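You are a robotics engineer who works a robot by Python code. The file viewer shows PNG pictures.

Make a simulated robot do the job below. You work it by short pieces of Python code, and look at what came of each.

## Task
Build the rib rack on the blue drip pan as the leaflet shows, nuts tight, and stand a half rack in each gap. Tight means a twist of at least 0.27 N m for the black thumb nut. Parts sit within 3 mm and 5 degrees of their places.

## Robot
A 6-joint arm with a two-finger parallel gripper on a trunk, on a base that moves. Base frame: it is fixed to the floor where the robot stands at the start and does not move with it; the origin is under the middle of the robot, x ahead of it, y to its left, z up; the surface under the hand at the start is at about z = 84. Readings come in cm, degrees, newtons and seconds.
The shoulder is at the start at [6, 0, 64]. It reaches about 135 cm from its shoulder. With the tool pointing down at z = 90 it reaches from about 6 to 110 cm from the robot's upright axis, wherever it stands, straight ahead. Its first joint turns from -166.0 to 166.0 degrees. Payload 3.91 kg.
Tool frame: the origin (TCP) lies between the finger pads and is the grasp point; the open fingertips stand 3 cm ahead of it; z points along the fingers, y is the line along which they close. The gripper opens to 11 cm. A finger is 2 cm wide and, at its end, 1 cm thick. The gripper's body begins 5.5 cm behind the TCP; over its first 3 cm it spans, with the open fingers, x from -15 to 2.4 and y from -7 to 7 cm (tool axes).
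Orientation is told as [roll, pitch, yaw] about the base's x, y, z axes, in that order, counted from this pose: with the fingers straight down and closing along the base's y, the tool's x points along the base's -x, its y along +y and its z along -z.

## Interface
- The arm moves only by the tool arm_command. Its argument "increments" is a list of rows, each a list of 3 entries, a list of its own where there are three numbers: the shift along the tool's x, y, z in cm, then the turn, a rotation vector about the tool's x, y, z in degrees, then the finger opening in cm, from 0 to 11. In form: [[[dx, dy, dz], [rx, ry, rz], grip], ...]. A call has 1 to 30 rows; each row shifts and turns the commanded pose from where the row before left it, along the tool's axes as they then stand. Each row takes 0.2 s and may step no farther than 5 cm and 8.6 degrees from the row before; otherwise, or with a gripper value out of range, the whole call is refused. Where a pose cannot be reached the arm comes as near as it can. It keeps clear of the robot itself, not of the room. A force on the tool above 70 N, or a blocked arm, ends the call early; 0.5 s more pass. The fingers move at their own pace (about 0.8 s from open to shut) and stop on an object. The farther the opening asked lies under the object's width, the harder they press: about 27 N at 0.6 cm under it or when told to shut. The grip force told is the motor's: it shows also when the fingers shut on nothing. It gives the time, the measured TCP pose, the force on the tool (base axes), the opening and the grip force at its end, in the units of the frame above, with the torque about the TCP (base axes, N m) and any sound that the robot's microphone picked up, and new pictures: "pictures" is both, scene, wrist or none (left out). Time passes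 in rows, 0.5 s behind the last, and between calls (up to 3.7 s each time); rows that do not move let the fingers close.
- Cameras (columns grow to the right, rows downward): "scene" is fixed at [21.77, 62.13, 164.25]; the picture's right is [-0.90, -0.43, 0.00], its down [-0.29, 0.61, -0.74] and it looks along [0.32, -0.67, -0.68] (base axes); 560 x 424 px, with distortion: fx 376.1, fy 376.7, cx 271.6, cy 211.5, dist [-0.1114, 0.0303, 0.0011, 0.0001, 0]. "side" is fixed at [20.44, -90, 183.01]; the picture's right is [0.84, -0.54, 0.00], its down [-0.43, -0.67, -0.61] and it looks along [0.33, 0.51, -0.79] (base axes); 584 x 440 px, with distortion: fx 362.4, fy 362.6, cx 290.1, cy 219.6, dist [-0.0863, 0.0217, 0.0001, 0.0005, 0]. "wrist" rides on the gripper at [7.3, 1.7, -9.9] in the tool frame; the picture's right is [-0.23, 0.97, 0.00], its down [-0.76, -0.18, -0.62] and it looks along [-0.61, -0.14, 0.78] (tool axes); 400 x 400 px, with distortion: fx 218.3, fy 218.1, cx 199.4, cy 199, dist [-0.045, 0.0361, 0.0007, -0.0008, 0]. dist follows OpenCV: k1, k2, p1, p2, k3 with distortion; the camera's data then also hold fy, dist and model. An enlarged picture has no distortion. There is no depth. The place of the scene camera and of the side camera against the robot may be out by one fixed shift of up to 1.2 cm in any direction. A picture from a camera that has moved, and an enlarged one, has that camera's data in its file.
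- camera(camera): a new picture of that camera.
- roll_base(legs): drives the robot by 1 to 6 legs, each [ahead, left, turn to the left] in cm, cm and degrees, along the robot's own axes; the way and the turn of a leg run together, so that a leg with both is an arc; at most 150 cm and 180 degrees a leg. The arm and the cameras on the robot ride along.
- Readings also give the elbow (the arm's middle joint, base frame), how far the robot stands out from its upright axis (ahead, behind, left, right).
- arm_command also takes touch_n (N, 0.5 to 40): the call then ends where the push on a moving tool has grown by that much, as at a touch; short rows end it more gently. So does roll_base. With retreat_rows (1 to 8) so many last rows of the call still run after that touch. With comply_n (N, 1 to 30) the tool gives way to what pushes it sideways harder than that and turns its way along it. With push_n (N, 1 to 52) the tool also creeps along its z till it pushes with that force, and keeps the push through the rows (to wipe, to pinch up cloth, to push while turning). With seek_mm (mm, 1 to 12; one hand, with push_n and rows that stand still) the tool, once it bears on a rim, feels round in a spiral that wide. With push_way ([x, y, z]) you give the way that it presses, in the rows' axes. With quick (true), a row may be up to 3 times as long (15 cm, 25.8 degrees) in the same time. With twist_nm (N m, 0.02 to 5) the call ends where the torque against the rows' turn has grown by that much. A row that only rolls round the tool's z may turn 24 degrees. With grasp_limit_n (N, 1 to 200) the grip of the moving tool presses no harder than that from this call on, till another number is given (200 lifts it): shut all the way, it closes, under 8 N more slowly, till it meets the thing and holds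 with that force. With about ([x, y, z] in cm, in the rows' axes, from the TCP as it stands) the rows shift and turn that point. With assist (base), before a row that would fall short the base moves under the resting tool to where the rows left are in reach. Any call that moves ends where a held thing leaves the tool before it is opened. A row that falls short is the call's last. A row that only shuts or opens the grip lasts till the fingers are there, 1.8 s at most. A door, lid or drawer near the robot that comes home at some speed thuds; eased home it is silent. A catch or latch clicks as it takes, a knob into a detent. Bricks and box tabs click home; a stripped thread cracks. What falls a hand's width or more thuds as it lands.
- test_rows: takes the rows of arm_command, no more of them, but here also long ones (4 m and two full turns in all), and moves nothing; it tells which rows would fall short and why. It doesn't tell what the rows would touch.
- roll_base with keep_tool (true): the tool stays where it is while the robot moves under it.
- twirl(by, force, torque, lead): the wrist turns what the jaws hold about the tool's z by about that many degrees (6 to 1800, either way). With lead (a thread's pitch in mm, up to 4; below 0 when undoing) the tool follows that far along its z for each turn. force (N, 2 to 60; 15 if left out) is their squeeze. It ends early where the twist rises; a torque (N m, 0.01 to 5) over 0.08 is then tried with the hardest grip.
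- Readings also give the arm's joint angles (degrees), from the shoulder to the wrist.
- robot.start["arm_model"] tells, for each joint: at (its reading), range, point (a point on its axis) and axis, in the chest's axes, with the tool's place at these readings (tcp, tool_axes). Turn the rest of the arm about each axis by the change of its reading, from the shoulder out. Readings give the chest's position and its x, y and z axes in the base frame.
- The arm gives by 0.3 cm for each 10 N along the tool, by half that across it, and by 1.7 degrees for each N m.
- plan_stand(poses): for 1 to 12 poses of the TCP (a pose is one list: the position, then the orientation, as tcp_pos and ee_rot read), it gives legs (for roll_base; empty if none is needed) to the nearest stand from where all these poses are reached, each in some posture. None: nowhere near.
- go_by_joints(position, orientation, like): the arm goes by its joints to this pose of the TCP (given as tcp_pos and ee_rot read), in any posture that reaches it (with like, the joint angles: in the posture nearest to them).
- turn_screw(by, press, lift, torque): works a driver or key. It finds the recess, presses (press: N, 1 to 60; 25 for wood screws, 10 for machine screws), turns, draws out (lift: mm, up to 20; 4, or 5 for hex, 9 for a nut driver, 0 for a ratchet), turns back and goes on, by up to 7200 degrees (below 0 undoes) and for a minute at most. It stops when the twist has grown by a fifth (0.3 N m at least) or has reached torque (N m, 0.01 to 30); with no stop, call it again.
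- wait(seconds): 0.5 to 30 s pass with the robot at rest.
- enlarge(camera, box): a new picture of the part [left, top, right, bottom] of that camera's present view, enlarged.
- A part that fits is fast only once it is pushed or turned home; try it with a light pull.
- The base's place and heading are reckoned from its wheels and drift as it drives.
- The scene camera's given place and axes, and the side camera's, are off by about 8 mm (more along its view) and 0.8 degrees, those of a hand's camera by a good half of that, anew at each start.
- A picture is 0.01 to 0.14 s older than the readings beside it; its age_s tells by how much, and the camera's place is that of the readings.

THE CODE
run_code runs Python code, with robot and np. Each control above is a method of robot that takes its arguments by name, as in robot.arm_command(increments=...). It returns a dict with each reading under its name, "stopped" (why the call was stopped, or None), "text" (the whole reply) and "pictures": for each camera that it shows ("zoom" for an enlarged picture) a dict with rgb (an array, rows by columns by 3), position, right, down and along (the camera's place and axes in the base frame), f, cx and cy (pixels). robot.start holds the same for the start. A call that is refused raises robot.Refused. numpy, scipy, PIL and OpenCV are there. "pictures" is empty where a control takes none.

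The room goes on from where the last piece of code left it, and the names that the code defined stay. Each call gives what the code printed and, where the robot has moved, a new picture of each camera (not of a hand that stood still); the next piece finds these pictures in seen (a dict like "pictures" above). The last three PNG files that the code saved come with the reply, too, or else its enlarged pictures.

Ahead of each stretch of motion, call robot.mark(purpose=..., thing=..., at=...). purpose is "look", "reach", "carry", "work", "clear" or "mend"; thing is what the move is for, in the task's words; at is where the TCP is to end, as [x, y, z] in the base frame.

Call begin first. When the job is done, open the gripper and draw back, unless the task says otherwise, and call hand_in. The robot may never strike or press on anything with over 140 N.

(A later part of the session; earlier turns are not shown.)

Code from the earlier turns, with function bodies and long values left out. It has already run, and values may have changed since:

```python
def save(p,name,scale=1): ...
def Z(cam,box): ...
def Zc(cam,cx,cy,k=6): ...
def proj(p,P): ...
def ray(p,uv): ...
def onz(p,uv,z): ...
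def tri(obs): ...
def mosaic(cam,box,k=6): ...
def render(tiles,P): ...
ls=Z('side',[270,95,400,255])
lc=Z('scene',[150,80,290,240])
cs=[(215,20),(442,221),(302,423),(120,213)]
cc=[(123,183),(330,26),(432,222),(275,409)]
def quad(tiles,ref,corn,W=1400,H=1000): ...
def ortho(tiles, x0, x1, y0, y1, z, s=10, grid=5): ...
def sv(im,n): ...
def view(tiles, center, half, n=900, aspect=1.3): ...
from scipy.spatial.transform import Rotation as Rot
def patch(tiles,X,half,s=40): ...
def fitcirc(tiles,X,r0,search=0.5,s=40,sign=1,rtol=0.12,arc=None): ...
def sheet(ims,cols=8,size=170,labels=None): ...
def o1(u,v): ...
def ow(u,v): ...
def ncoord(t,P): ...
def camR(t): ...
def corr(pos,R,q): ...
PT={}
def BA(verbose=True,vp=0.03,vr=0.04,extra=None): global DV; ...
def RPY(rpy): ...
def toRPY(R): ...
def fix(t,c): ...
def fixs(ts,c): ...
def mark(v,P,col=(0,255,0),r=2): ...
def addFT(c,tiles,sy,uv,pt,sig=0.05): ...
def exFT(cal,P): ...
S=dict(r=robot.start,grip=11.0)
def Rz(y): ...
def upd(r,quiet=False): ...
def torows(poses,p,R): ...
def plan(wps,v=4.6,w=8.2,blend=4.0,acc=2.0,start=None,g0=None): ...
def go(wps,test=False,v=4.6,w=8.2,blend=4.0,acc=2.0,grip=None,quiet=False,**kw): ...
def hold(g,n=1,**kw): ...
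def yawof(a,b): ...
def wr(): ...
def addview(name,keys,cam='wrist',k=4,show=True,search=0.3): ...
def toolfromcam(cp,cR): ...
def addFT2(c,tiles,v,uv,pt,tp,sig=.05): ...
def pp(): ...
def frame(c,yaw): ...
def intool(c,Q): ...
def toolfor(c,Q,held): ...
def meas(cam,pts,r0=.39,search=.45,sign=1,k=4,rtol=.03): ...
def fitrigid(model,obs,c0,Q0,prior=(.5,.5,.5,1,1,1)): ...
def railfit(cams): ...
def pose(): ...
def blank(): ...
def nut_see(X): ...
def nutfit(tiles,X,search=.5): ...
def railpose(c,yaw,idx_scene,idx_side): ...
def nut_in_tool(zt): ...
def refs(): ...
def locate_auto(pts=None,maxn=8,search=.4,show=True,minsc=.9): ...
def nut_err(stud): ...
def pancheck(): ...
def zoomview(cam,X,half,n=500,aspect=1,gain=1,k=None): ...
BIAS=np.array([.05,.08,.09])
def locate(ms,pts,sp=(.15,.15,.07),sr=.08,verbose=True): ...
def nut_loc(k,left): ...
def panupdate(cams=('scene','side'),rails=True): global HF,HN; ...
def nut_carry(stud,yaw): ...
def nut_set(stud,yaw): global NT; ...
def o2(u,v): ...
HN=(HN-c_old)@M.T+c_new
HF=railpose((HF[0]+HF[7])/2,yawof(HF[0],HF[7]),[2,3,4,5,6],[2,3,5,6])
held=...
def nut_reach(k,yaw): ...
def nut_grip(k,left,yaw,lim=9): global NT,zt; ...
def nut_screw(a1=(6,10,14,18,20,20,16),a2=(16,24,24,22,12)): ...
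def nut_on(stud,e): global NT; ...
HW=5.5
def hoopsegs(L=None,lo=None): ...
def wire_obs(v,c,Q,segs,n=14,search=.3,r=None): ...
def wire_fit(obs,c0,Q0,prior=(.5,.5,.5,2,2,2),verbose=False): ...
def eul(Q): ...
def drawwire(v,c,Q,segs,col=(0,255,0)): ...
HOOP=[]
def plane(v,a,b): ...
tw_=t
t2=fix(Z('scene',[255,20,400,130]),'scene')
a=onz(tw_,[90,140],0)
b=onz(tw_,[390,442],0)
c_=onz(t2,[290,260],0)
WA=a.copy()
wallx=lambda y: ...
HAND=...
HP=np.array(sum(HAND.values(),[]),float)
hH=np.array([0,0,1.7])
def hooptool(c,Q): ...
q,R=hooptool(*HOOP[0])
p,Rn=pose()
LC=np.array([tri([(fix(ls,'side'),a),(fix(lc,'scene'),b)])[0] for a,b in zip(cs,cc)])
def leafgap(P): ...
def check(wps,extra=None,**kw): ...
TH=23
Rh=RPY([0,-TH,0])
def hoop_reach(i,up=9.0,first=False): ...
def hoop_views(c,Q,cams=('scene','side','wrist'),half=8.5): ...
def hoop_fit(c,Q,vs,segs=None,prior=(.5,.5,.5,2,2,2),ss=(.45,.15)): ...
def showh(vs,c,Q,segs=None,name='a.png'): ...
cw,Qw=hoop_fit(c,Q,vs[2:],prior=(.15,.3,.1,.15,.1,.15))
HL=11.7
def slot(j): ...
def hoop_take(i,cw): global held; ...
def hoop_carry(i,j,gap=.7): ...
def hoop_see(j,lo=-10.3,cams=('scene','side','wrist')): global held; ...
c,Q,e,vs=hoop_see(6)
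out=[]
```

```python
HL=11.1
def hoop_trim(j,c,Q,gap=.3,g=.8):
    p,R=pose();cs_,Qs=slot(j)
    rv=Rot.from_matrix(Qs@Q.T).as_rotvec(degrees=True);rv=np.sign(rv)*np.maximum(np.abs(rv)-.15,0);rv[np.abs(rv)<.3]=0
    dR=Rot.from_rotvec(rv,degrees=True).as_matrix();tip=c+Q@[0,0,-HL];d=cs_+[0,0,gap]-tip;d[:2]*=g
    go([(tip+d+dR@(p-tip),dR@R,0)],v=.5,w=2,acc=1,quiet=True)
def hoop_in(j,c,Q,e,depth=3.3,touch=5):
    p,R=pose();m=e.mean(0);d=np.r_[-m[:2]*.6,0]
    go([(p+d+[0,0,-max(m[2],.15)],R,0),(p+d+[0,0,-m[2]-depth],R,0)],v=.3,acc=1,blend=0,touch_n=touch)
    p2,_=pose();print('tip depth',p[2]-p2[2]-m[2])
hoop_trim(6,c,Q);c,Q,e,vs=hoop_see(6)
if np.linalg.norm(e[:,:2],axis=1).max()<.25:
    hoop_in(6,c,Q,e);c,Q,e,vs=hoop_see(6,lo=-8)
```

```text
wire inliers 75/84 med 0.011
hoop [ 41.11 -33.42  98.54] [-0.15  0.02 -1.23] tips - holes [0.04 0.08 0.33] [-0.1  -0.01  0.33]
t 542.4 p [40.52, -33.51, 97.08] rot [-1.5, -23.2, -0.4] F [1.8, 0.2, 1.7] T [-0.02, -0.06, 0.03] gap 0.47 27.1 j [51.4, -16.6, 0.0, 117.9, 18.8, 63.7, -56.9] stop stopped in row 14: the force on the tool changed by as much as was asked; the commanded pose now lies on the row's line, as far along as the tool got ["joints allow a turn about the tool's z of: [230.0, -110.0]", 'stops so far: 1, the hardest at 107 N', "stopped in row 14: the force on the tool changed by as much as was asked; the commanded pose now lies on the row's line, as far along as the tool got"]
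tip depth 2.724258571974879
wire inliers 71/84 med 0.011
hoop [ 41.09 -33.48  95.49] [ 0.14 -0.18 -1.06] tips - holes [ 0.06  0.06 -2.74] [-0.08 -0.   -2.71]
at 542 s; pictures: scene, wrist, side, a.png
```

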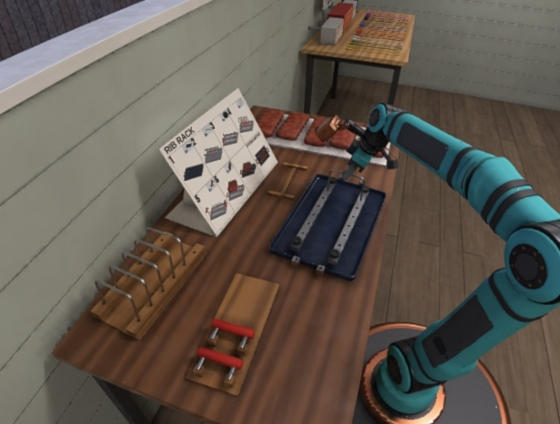

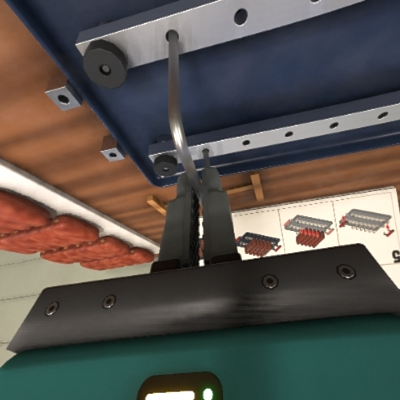

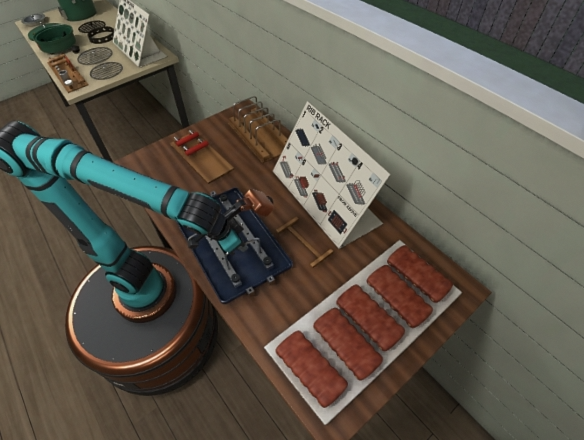

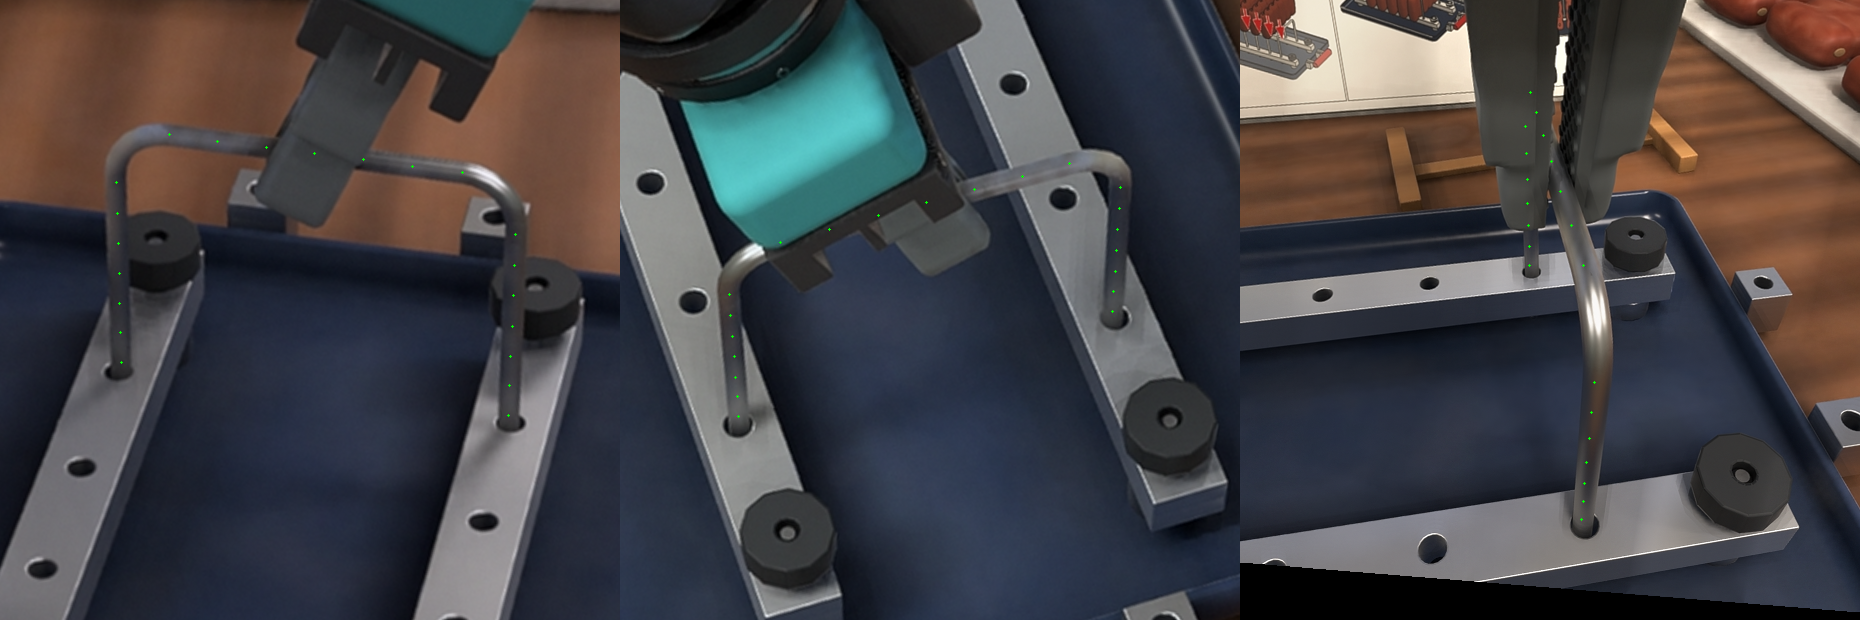

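```python
p,R=pose()
robot.mark(purpose='work',thing='press the hoop home and try it',at=[float(x) for x in p])
go([(p+[0,0,-.9],R,0)],v=.15,acc=1,touch_n=16);pp()
p,R=pose()
go([(p+[0,0,.5],R,0)],v=.15,acc=1,touch_n=4);pp()
c,Q,e,vs=hoop_see(6,lo=-8)
```

```text
t 544.5 p [40.54, -33.47, 97.04] rot [-1.5, -23.4, -0.3] F [3.1, -0.1, 2.4] T [0.01, -0.16, -0.01] gap 0.47 27.2 j [51.4, -16.7, 0.0, 118.0, 19.1, 63.5, -57.0] stop stopped in row 8: the force on the tool changed by as much as was asked; the commanded pose now lies on the row's line, as far along as the tool got ["joints allow a turn about the tool's z of: [230.0, -110.0]", 'stops so far: 1, the hardest at 107 N', "stopped in row 8: the force on the tool changed by as much as was asked; the commanded pose now lies on the row's line, as far along as the tool got"]
pose [ 40.52 -33.5   96.97] [ -1.48 -23.4   -0.27]
t 546.0 p [40.48, -33.53, 97.64] rot [-1.5, -23.4, -0.3] F [1.7, 0.5, -1.3] T [0.0, -0.13, 0.06] gap 0.47 27.1 j [51.5, -16.7, 0.0, 117.4, 19.0, 64.1, -56.9] stop None ["joints allow a turn about the tool's z of: [230.0, -110.0]", 'stops so far: 1, the hardest at 107 N']
pose [ 40.53 -33.54  97.58] [ -1.52 -23.4   -0.26]
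wire inliers 73/84 med 0.010
hoop [ 41.11 -33.47  95.98] [-0.11 -0.04 -1.23] tips - holes [ 0.05  0.04 -2.24] [-0.09 -0.05 -2.23]
at 546 s; pictures: scene, wrist, side, a.png
```

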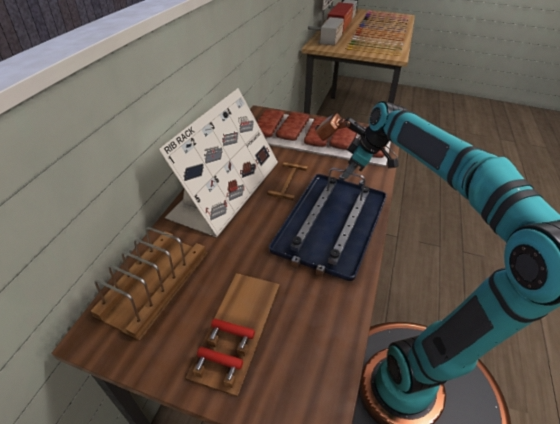

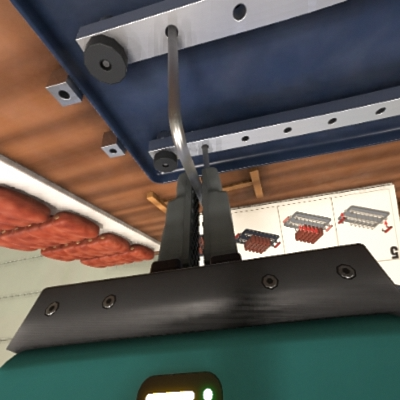

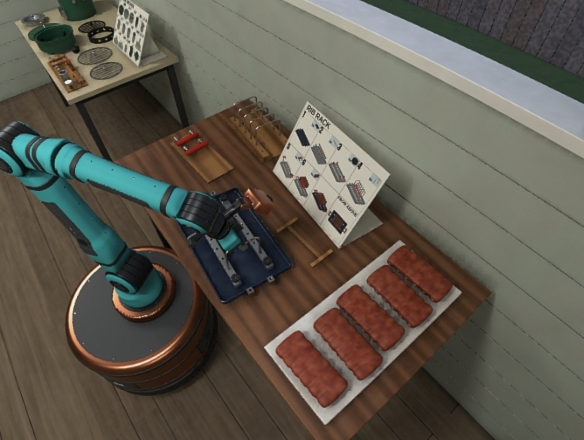

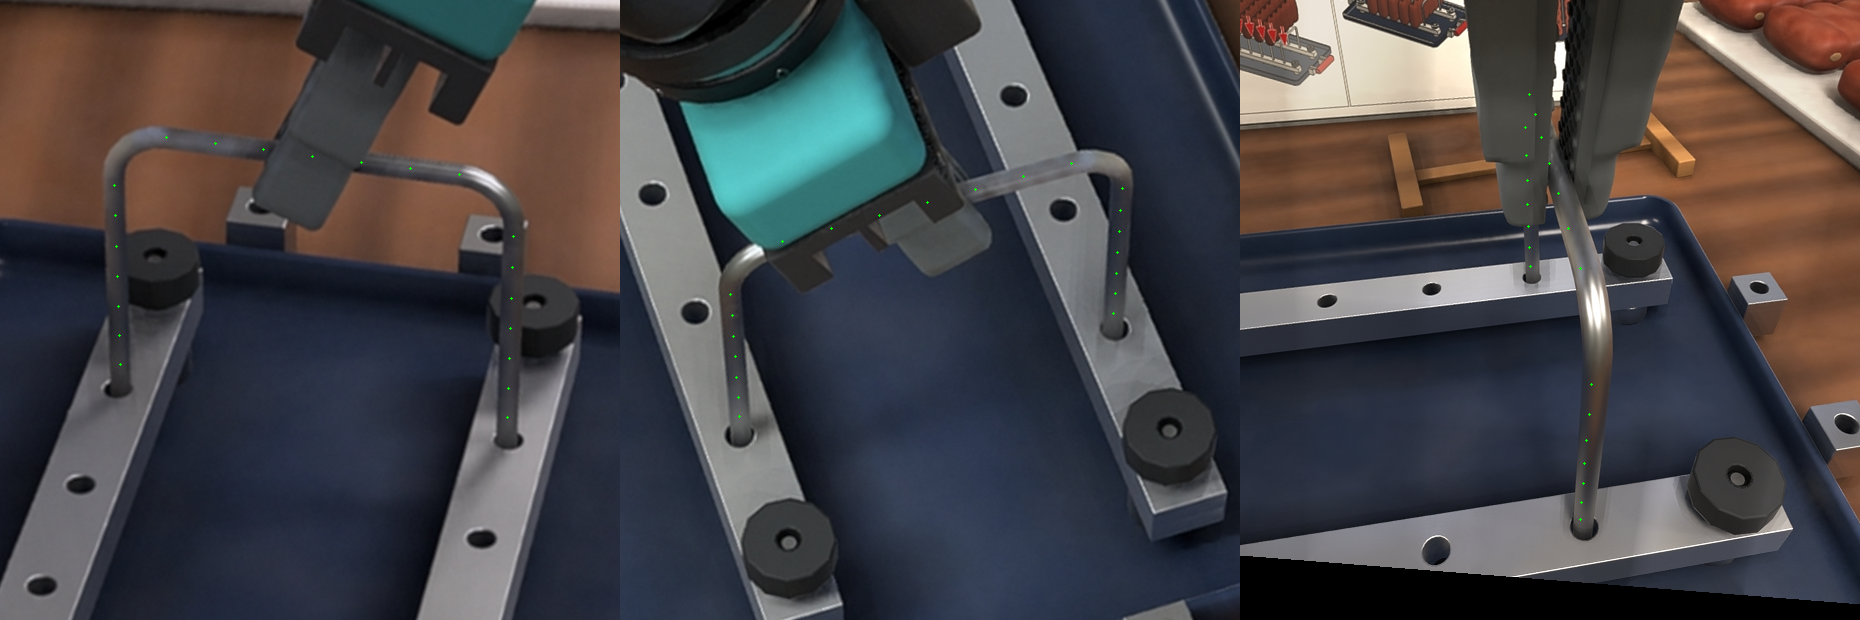

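```python
p,R=pose()
robot.mark(purpose='carry',thing='hoop into the rails',at=[float(p[0]),float(p[1]),97.0])
go([(p+[0,0,-.9],R,0)],v=.25,acc=1,touch_n=4)
p,R=pose();robot.mark(purpose='clear',thing='hoop',at=[float(x) for x in p])
hold(2.4)
def hoop_reach(i):
    q,R=hooptool(*HOOP[i]);q=q-BIAS;p,Rn=pose();hov=q-R@[0,0,2.4]
    robot.mark(purpose='reach',thing='hoop',at=[float(x) for x in q])
    wps=[(p-Rn@[0,0,6],Rn,2.4),([62,q[1]-6,103],R,2.4),(q-R@[0,0,6],R,2.4),(hov,R,2.4)]
    kw=dict(v=4.8,blend=[2.5,8,2.5],acc=2.8);g=check(wps,**kw)
    if min(g[:2])<1.2:print('TOO CLOSE');return
    go(wps,quiet=True,**kw);pp()
def hoop_check(i):
    vs=hoop_views(*HOOP[i]);c,Q=hoop_fit(*HOOP[i],vs[:2]);print('fixed',c,eul(Q))
    cw,Qw=hoop_fit(*HOOP[i],vs[2:],prior=(.15,.3,.1,.15,.1,.15));print('wrist',cw,eul(Qw));showh(vs,cw,Qw,name='b.png')
    return cw,np.linalg.norm(c-HOOP[i][0])<.25 and np.linalg.norm(cw-HOOP[i][0])<.45
PLACED={}
def placed_fit(j,show='c.png'):
    c,Q=slot(j);best=None;segs=hoopsegs(lo=-8)
    vs=[zoomview(cam,c+[0,0,3.5],8.5,n=620) for cam in('scene','side')]
    for roll in(-4,0,4):
        Qi=Q@Rot.from_euler('x',roll,degrees=True).as_matrix();ci=c+[0,0,-.8]+Qi@[0,0,9.17]
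        for s in(.4,.15):
            ob=sum([wire_obs(v,ci,Qi,segs,search=s) for v in vs],[]);ci,Qi=wire_fit(ob,ci,Qi,(.2,.5,.15,4,.5,1))
        sc=np.mean([o['w'] for o in sum([wire_obs(v,ci,Qi,segs,search=.03) for v in vs],[])])
        if best is None or sc>best[0]:best=(sc,ci,Qi)
    _,ci,Qi=best;PLACED[j]=(ci,Qi);print('placed',j,ci,eul(Qi),'top off',ci-c)
    if show:showh(vs,ci,Qi,segs,show)
hoop_reach(1);cw,ok=hoop_check(1);print(ok);placed_fit(6)
```

```text
t 547.7 p [40.49, -33.39, 97.03] rot [-1.6, -23.2, -0.3] F [-1.1, -1.0, 1.0] T [-0.07, -0.03, 0.0] gap 0.47 27.1 j [51.1, -16.7, 0.0, 118.0, 18.7, 63.5, -56.6] stop stopped in row 5: the force on the tool changed by as much as was asked; the commanded pose now lies on the row's line, as far along as the tool got ["joints allow a turn about the tool's z of: [230.0, -110.0]", 'stops so far: 1, the hardest at 107 N', "stopped in row 5: the force on the tool changed by as much as was asked; the commanded pose now lies on the row's line, as far along as the tool got"]
t 548.3 p [40.46, -33.38, 97.01] rot [-1.6, -23.1, -0.3] F [0.6, -0.7, 0.5] T [0.0, -0.01, -0.01] gap 2.37 0.1 j [51.2, -16.7, 0.0, 118.0, 18.7, 63.6, -56.7] stop None ['mean force: [-0.22, -0.21, -0.01]', "joints allow a turn about the tool's z of: [230.0, -110.0]", 'stops so far: 1, the hardest at 107 N']
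17 rows; leaflet gap 8.8 wall gap 6.0 hand low 101.7
pose [74.92 10.87 99.23] [  3.42 -23.39  -1.56]
wire inliers 70/84 med 0.011
fixed [76.55 11.26 95.57] [ 3.01 -0.06  0.06]
wire inliers 38/42 med 0.005
wrist [76.45 11.16 95.36] [ 3.24 -0.03  0.05]
True
placed 6 [ 41.22 -33.22  95.06] [-2.28  0.53 -1.19] top off [0.09 0.26 7.95]
at 553 s; pictures: scene, wrist, side, b.png, c.png
```

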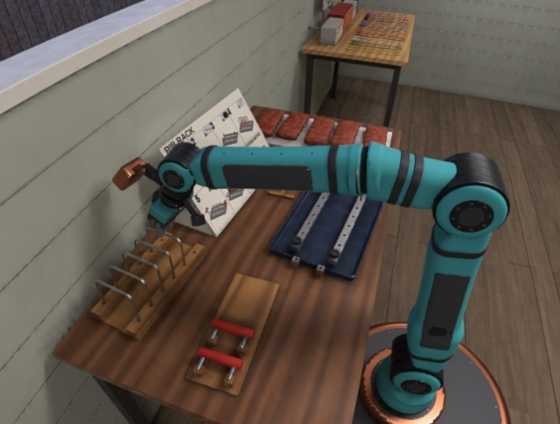

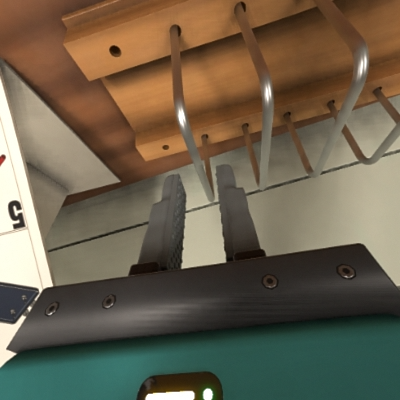

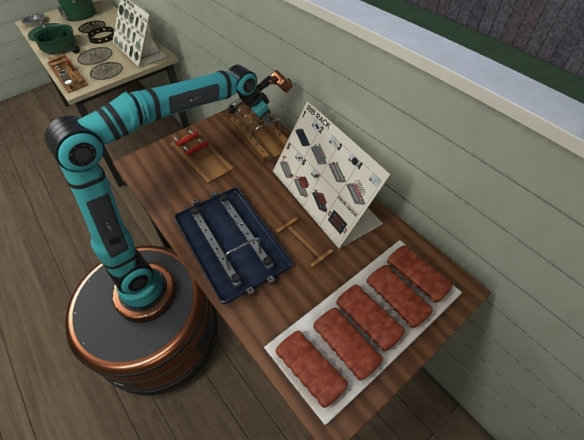

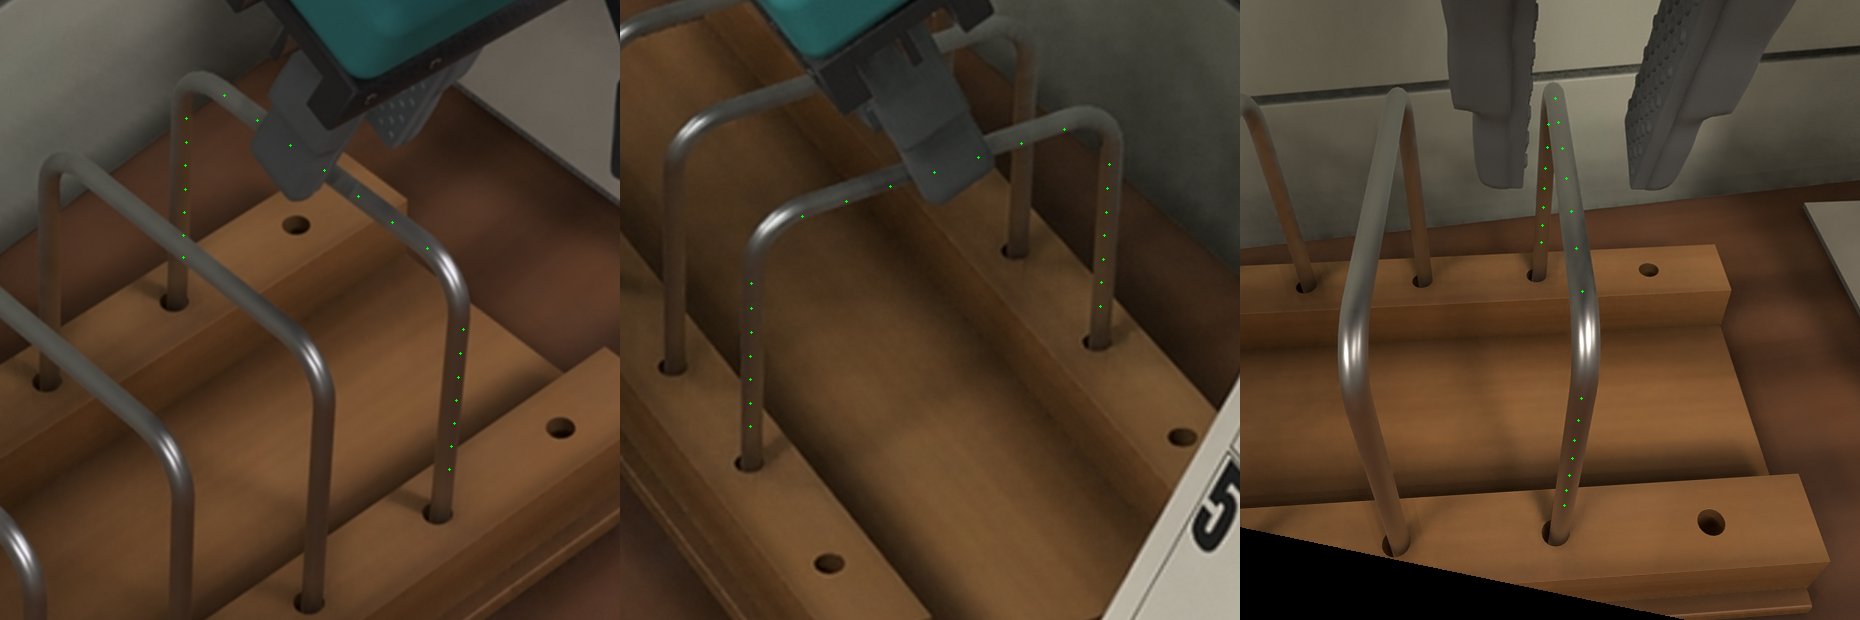

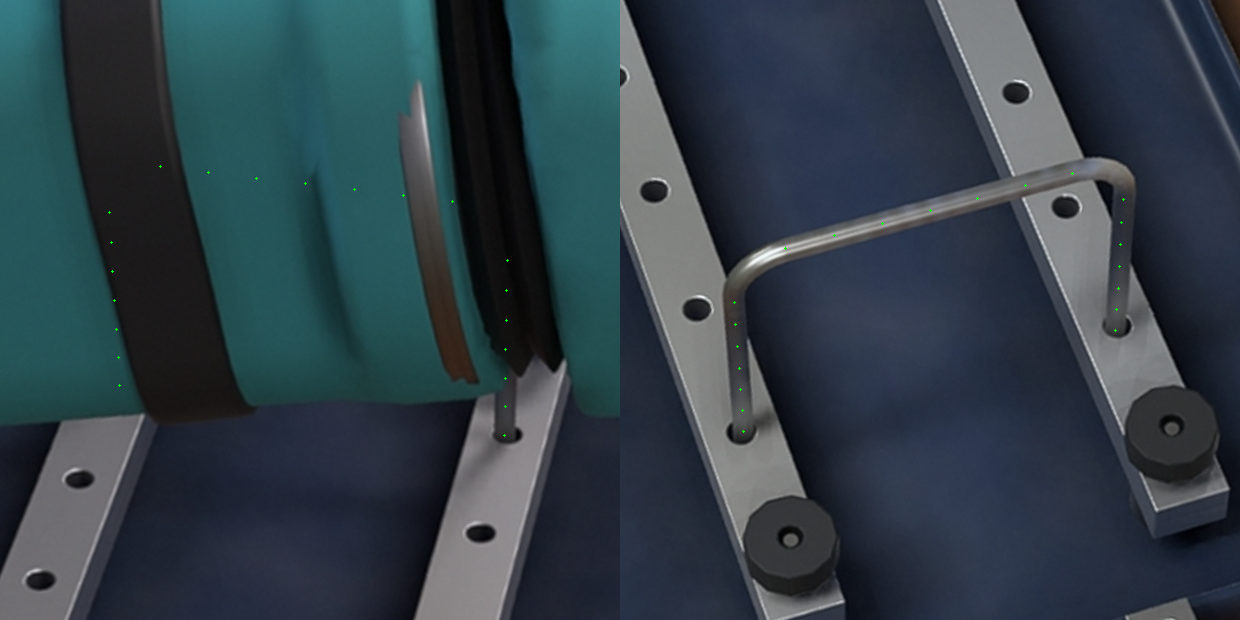

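```python
def placed_fit(j,show='c.png',cams=('scene','side')):
    c,Q=slot(j);best=None;segs=hoopsegs(lo=-8)
    vs=[zoomview(cam,c+[0,0,3.5],8.5,n=620) for cam in cams]
    for roll in(-4,0,4):
        Qi=Q@Rot.from_euler('x',roll,degrees=True).as_matrix();ci=c+[0,0,-.8]+Qi@[0,0,9.17]
        for s in(.4,.15):
            ob=sum([wire_obs(v,ci,Qi,segs,search=s) for v in vs],[]);ci,Qi=wire_fit(ob,ci,Qi,(.1,.5,.003,4,.1,.5))
        sc=np.mean([o['w'] for o in sum([wire_obs(v,ci,Qi,segs,search=.03) for v in vs],[])])
        if best is None or sc>best[0]:best=(sc,ci,Qi)
    _,ci,Qi=best;PLACED[j]=(ci,Qi);print('placed',j,ci,eul(Qi),'top off',ci-c)
    if show:showh(vs,ci,Qi,segs,show)
def hoop_take(i,cw):
    global held
    w=robot.camera(camera='wrist')['pictures']['wrist'];a,A=toolfromcam(w['position'],camR(w))
    p,R=pose();c,Q=HOOP[i];d=cw+[0,.1,0]-(a+A@hH)
    go([(p+d,R,2.0)],v=1.3,acc=1.5,quiet=True)
    hold(0);p,R=pose()
    w=robot.camera(camera='wrist')['pictures']['wrist'];a,A=toolfromcam(w['position'],camR(w))
    hh=R.T@(c-(p+BIAS));hh[1]=0
    vs=hoop_views(c,Q,('wrist',));cw,Qw=hoop_fit(a+A@hh,Q,vs,prior=(.1,.03,.1,2,.15,.15))
    held=(hh,A.T@Qw);print('held',hh,eul(Qw))
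def hoop_place(i,j,cw):
    hoop_take(i,cw);hoop_carry(i,j,gap=.75)
    c,Q,e,vs=hoop_see(j)
    for k in range(2):
        if np.linalg.norm(e[:,:2],axis=1).max()<.24 and abs(eul(Q)[0])<1.0:break
        hoop_trim(j,c,Q);c,Q,e,vs=hoop_see(j)
    if np.linalg.norm(e[:,:2],axis=1).max()>=.25:print('CHECK');return False
    hoop_in(j,c,Q,e);c,Q,e,vs=hoop_see(j,lo=-8)
    return e[:,2].max()<-2.55
placed_fit(6,None,('side',));panupdate(rails=False)
ok=hoop_place(1,5,cw);print(ok)
```

```text
placed 6 [ 41.15 -33.49  95.46] [-0.33  0.01 -1.12] top off [ 0.01 -0.    8.35]
pan moved [-0.  0. -0.] 6 0.01990799687858713
t 554.9 p [75.79, 11.44, 97.17] rot [3.5, -23.3, -1.5] F [1.0, 1.0, 0.1] T [0.06, -0.03, -0.01] gap 0.48 26.8 j [-9.5, 3.0, 0.0, 98.9, -1.2, 54.4, 10.9] stop None ['mean force: [-0.31, -0.01, 0.45]', "joints allow a turn about the tool's z of: [160.0, -180.0]", 'stops so far: 1, the hardest at 107 N']
wire inliers 21/42 med 0.035
held [0.01 0.   1.77] [ 2.75  0.07 -1.69]
20 rows; leaflet gap 8.9 wall gap 5.1 hand low 101.5
t 559.9 p [40.71, -29.51, 100.51] rot [0.8, -23.0, 0.5] F [1.1, -0.3, -0.8] T [0.01, 0.02, -0.02] gap 0.48 27.4 j [48.3, -19.0, 0.0, 116.0, 19.0, 69.0, -53.7] stop None ["joints allow a turn about the tool's z of: [220.0, -110.0]", 'stops so far: 1, the hardest at 107 N']
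pose [ 40.66 -29.58 100.46] [  0.78 -22.95   0.54]
wire inliers 74/84 med 0.010
hoop [ 41.29 -29.44  98.93] [0.39 0.3  0.66] tips - holes [ 0.11 -0.32  0.75] [-0.01 -0.05  0.68]
wire inliers 73/84 med 0.010
hoop [ 41.17 -29.32  98.47] [ 0.12  0.36 -0.5 ] tips - holes [-0.01 -0.14  0.29] [-0.13 -0.09  0.22]
t 563.8 p [40.67, -29.22, 96.88] rot [0.6, -23.3, -0.5] F [2.6, -0.2, 0.0] T [-0.07, -0.16, 0.01] gap 0.48 26.9 j [48.1, -19.3, 0.0, 119.8, 19.2, 65.0, -53.7] stop stopped in row 13: the force on the tool changed by as much as was asked; the commanded pose now lies on the row's line, as far along as the tool got ["joints allow a turn about the tool's z of: [220.0, -110.0]", 'stops so far: 1, the hardest at 107 N', "stopped in row 13: the force on the tool changed by as much as was asked; the commanded pose now lies on the row's line, as far along as the tool got"]
tip depth 2.747736946694637
wire inliers 68/84 med 0.010
hoop [ 41.16 -29.21  95.45] [ 0.32 -0.02 -0.59] tips - holes [ 0.05  0.02 -2.76] [-0.07  0.05 -2.77]
True
at 564 s; pictures: scene, wrist, side, a.png
```

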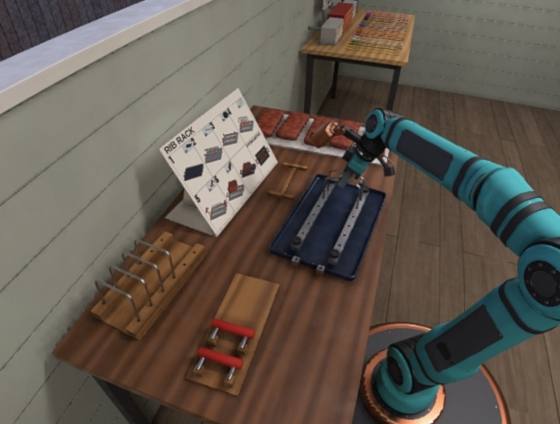

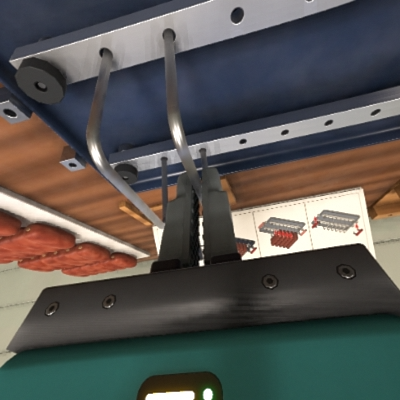

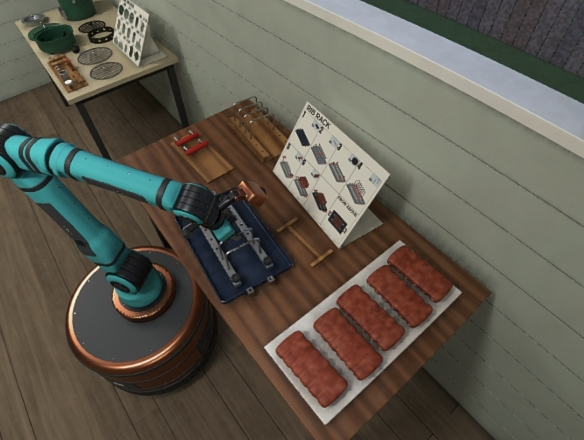

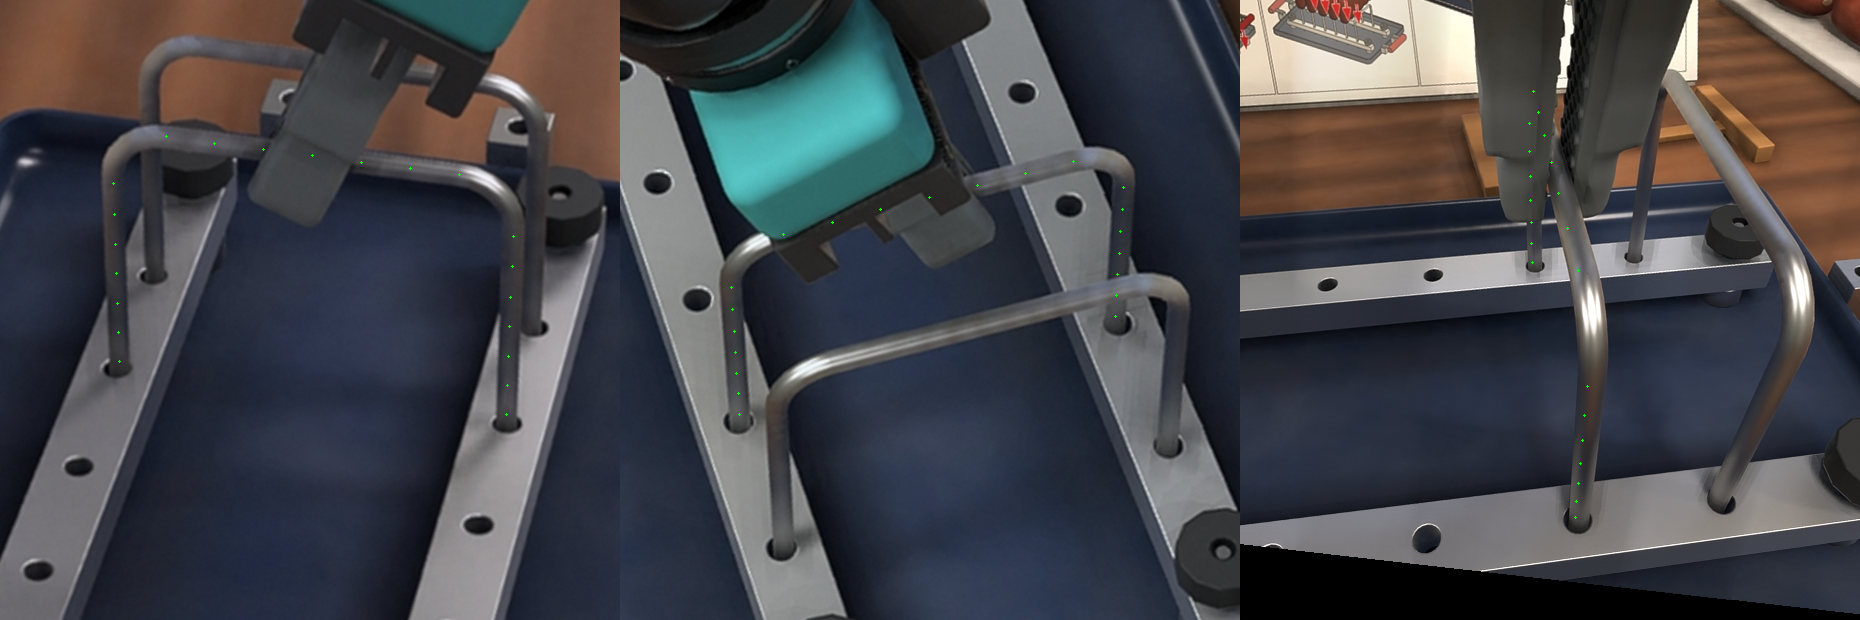

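```python
def hoop_take(i,cw):
    global held
    w=robot.camera(camera='wrist')['pictures']['wrist'];a,A=toolfromcam(w['position'],camR(w))
    p,R=pose();c,Q=HOOP[i];d=cw+[0,.08,0]-(a+A@hH)
    go([(p+d,R,2.0)],v=1.3,acc=1.5,quiet=True)
    hold(0);p,R=pose()
    w=robot.camera(camera='wrist')['pictures']['wrist'];a,A=toolfromcam(w['position'],camR(w))
    hh=R.T@(c-(p+BIAS));hh[1]=0
    ex=Q[:,0]-A[:,1]*(Q[:,0]@A[:,1]);ex/=np.linalg.norm(ex);ez=Q[:,2]-ex*(ex@Q[:,2]);ez/=np.linalg.norm(ez);Q=np.stack([ex,np.cross(ez,ex),ez],1)
    vs=hoop_views(c,Q,('wrist',));cw,Qw=hoop_fit(a+A@hh,Q,vs,segs=hoopsegs()[:1],prior=(.03,.02,.03,2,.02,.02))
    held=(hh,A.T@Qw);print('held',hh,eul(Qw))
def hoop_release():
    p,R=pose();robot.mark(purpose='clear',thing='hoop',at=[float(x) for x in p])
    S['grip']=2.4;upd(robot.arm_command(increments=[[[0,0,0],[0,0,0],2.4]]),True)
hoop_release();hoop_reach(2);cw,ok=hoop_check(2);print(ok)
placed_fit(6,None,('side',));placed_fit(5,None,('side',));panupdate(rails=False)
if ok: ok=hoop_place(2,4,cw);print(ok)
```

```text
17 rows; leaflet gap 12.6 wall gap 5.5 hand low 101.7
pose [75.02 15.7  99.41] [  3.11 -23.01  -1.03]
wire inliers 74/84 med 0.005
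fixed [76.53 15.99 95.59] [ 3.17 -0.12  0.02]
wire inliers 38/42 med 0.002
wrist [76.45 15.84 95.47] [ 3.19 -0.07 -0.01]
True
placed 6 [ 41.15 -33.49  95.46] [-0.22  0.01 -1.13] top off [ 0.01 -0.    8.35]
placed 5 [ 41.14 -29.25  95.48] [-0.27  0.01 -0.48] top off [-0.04 -0.06  8.37]
pan moved [-0. -0. -0.] 6 0.02001688610954533
t 570.7 p [75.63, 15.87, 96.96] rot [3.2, -23.3, -1.1] F [-0.6, 0.5, 0.9] T [-0.01, 0.03, -0.01] gap 0.48 26.8 j [-13.7, 3.7, 0.0, 98.2, -3.3, 54.5, 15.5] stop None ['mean force: [0.16, 0.04, -0.09]', "joints allow a turn about the tool's z of: [150.0, -180.0]", 'stops so far: 1, the hardest at 107 N']
wire inliers 14/14 med 0.002
held [-0.18  0.    1.68] [ 2.8  -0.09  0.32]
20 rows; leaflet gap 11.6 wall gap 4.8 hand low 101.4
t 575.1 p [40.39, -24.99, 100.35] rot [0.4, -23.0, -1.0] F [0.5, -0.8, -0.9] T [0.01, -0.01, 0.03] gap 0.48 27.0 j [43.7, -22.8, 0.0, 118.8, 17.1, 67.7, -47.0] stop None ["joints allow a turn about the tool's z of: [220.0, -120.0]", 'stops so far: 1, the hardest at 107 N']
pose [ 40.39 -25.01 100.33] [  0.43 -23.05  -0.99]
wire inliers 71/84 med 0.010
hoop [ 41.07 -24.96  99.11] [ 0.9   0.08 -0.8 ] tips - holes [-0.11  0.1   0.91] [-0.21  0.09  0.89]
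t 578.7 p [40.38, -24.84, 96.96] rot [0.2, -23.5, -0.9] F [3.1, -0.3, 0.9] T [-0.05, -0.17, 0.01] gap 0.48 27.0 j [43.9, -22.8, 0.0, 122.4, 17.9, 64.0, -48.6] stop stopped in row 16: the force on the tool changed by as much as was asked; the commanded pose now lies on the row's line, as far along as the tool got ["joints allow a turn about the tool's z of: [220.0, -120.0]", 'stops so far: 1, the hardest at 107 N', "stopped in row 16: the force on the tool changed by as much as was asked; the commanded pose now lies on the row's line, as far along as the tool got"]
tip depth 2.470017119723238
wire inliers 71/84 med 0.009
hoop [ 41.04 -24.89  95.57] [ 0.65 -1.01 -1.13] tips - holes [ 0.07  0.15 -2.74] [-0.04  0.08 -2.55]
False
at 579 s; pictures: scene, wrist, side, b.png, a.png
```

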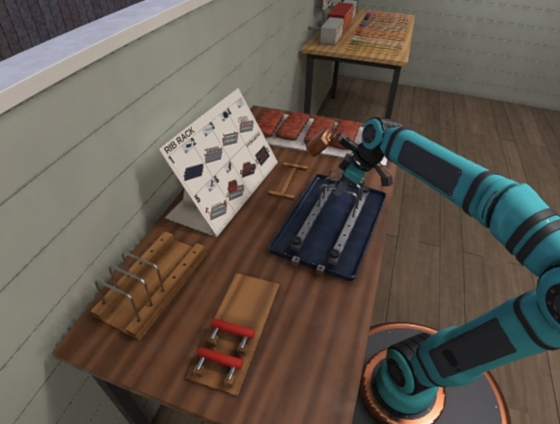

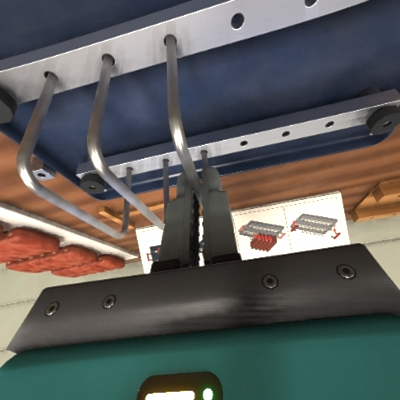

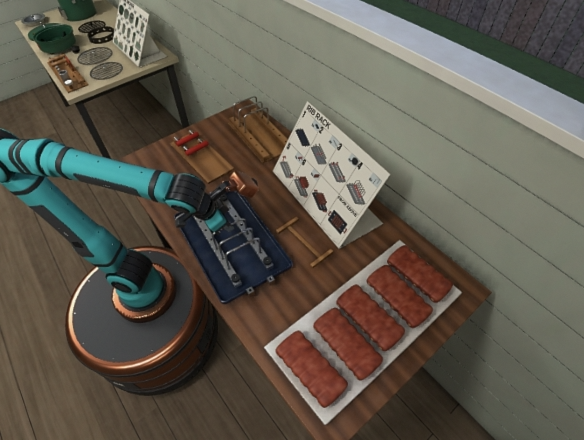

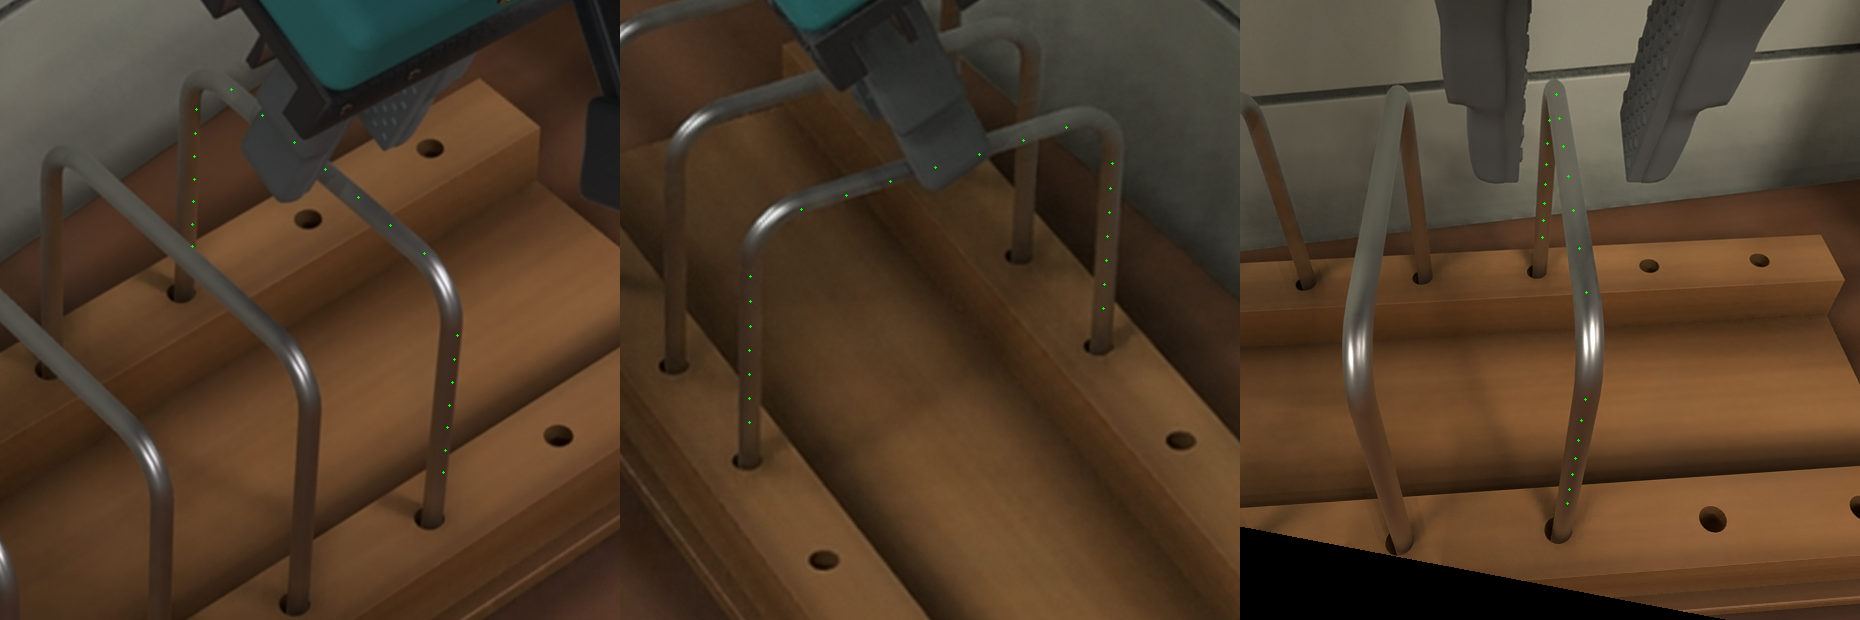

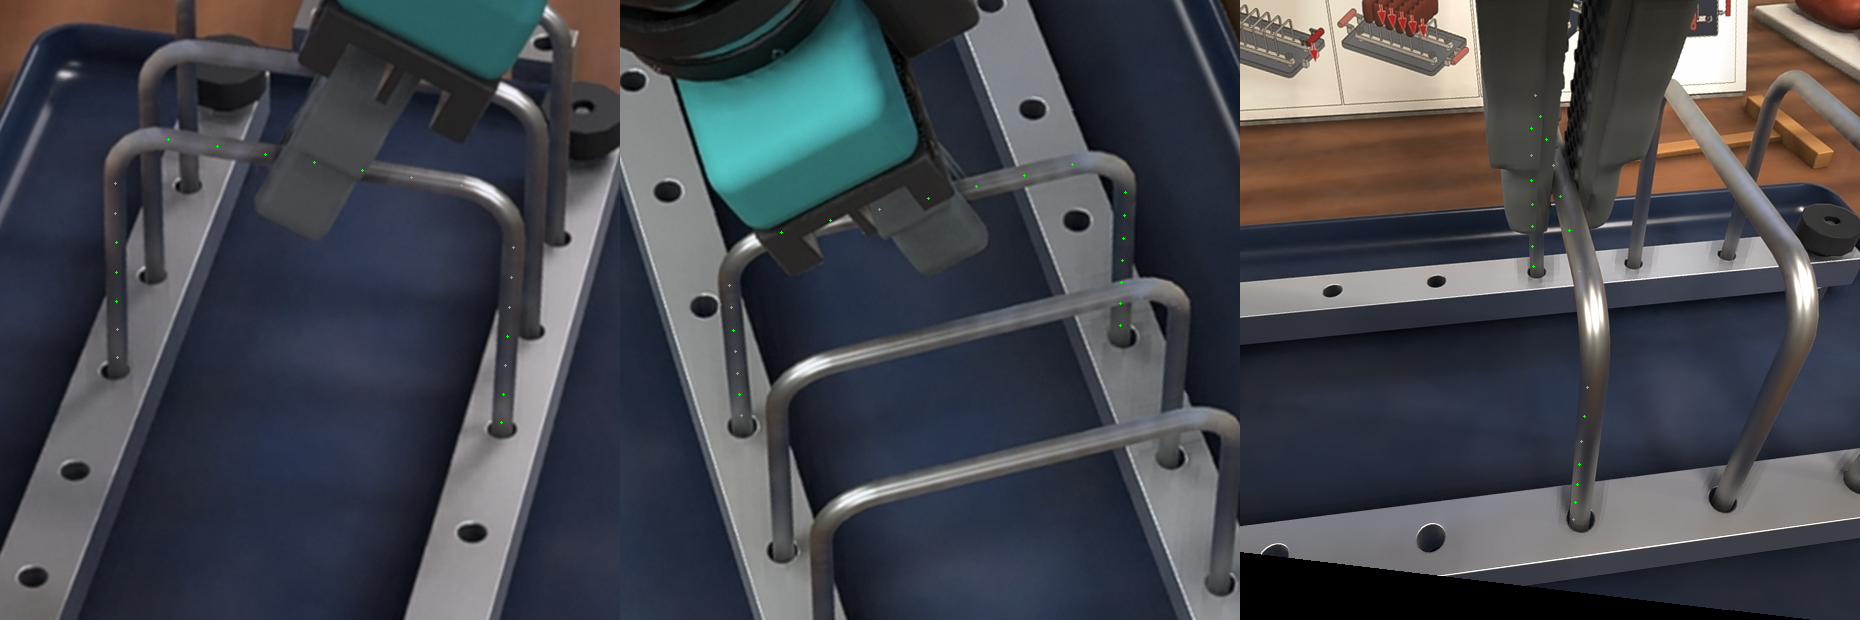

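```python
def hoop_place(i,j,cw):
    hoop_take(i,cw);hoop_carry(i,j,gap=.7)
    c,Q,e,vs=hoop_see(j)
    for k in range(2):
        if np.linalg.norm(e[:,:2],axis=1).max()<.2 and abs(eul(Q)[0])<.7:break
        hoop_trim(j,c,Q);c,Q,e,vs=hoop_see(j)
    if np.linalg.norm(e[:,:2],axis=1).max()>=.25:print('CHECK');return False
    hoop_in(j,c,Q,e);c,Q,e,vs=hoop_see(j,lo=-8)
    return e[:,2].max()<-2.5
hoop_release();hoop_reach(3);cw,ok=hoop_check(3);print(ok)
for j in(6,5):placed_fit(j,None,('side',))
placed_fit(4,'c.png',('side',));panupdate(rails=False)
if ok: ok=hoop_place(3,3,cw);print(ok)
```

```text
18 rows; leaflet gap 15.6 wall gap 5.0 hand low 101.7
pose [75.02 20.19 99.48] [  3.4  -23.    -1.28]
wire inliers 73/84 med 0.008
fixed [76.52 20.73 95.58] [ 3.16 -0.19  0.01]
wire inliers 39/42 med 0.001
wrist [76.49 20.67 95.6 ] [ 3.12 -0.11  0.11]
True
placed 6 [ 41.15 -33.49  95.46] [-0.15  0.01 -1.16] top off [ 0.01 -0.    8.35]
placed 5 [ 41.14 -29.25  95.48] [-0.3   0.01 -0.48] top off [-0.04 -0.06  8.37]
placed 4 [ 41.2  -25.34  95.48] [ 1.87  0.04 -0.89] top off [-0.02 -0.45  8.37]
pan moved [-0.  0.  0.] 6 0.020002080177483617
t 586.6 p [75.82, 20.76, 97.11] rot [3.4, -22.9, -1.2] F [0.2, -1.2, 0.3] T [0.01, -0.05, 0.02] gap 0.48 26.9 j [-17.7, 5.2, 0.0, 96.3, -4.9, 55.6, 20.3] stop None ['mean force: [0.08, 0.0, 0.59]', "joints allow a turn about the tool's z of: [150.0, -190.0]", 'stops so far: 1, the hardest at 107 N']
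wire inliers 14/14 med 0.001
held [0.01 0.   1.76] [ 2.56 -0.11  0.02]
20 rows; leaflet gap 13.3 wall gap 4.1 hand low 101.5
t 591.8 p [40.55, -20.73, 100.21] rot [1.0, -22.8, -1.3] F [-0.1, 0.3, -1.4] T [0.02, 0.0, 0.0] gap 0.48 27.2 j [38.2, -25.4, 0.0, 120.6, 15.5, 67.5, -40.9] stop None ["joints allow a turn about the tool's z of: [210.0, -130.0]", 'stops so far: 1, the hardest at 107 N']
pose [ 40.55 -20.73 100.17] [  1.01 -22.77  -1.32]
wire inliers 73/84 med 0.011
hoop [ 41.05 -20.64  98.56] [ 0.21  0.23 -1.04] tips - holes [-0.22  0.02  0.37] [-0.3  -0.04  0.32]
wire inliers 70/84 med 0.010
hoop [ 41.21 -20.56  98.54] [ 0.44  0.23 -1.04] tips - holes [-0.06  0.14  0.35] [-0.14  0.08  0.3 ]
t 595.5 p [40.61, -20.48, 97.02] rot [0.8, -22.9, -1.2] F [0.3, -0.3, -0.2] T [0.01, -0.15, 0.03] gap 0.48 27.4 j [37.9, -25.3, 0.0, 123.8, 15.9, 64.1, -41.5] stop stopped in row 14: the force on the tool changed by as much as was asked; the commanded pose now lies on the row's line, as far along as the tool got ["joints allow a turn about the tool's z of: [210.0, -130.0]", 'stops so far: 1, the hardest at 107 N', "stopped in row 14: the force on the tool changed by as much as was asked; the commanded pose now lies on the row's line, as far along as the tool got"]
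tip depth 2.6747797535247315
wire inliers 73/84 med 0.009
hoop [ 41.24 -20.4   95.46] [-1.06  0.11 -0.94] tips - holes [-0.01 -0.   -2.74] [-0.09 -0.04 -2.77]
True
at 596 s; pictures: scene, wrist, side, b.png, c.png, a.png
```

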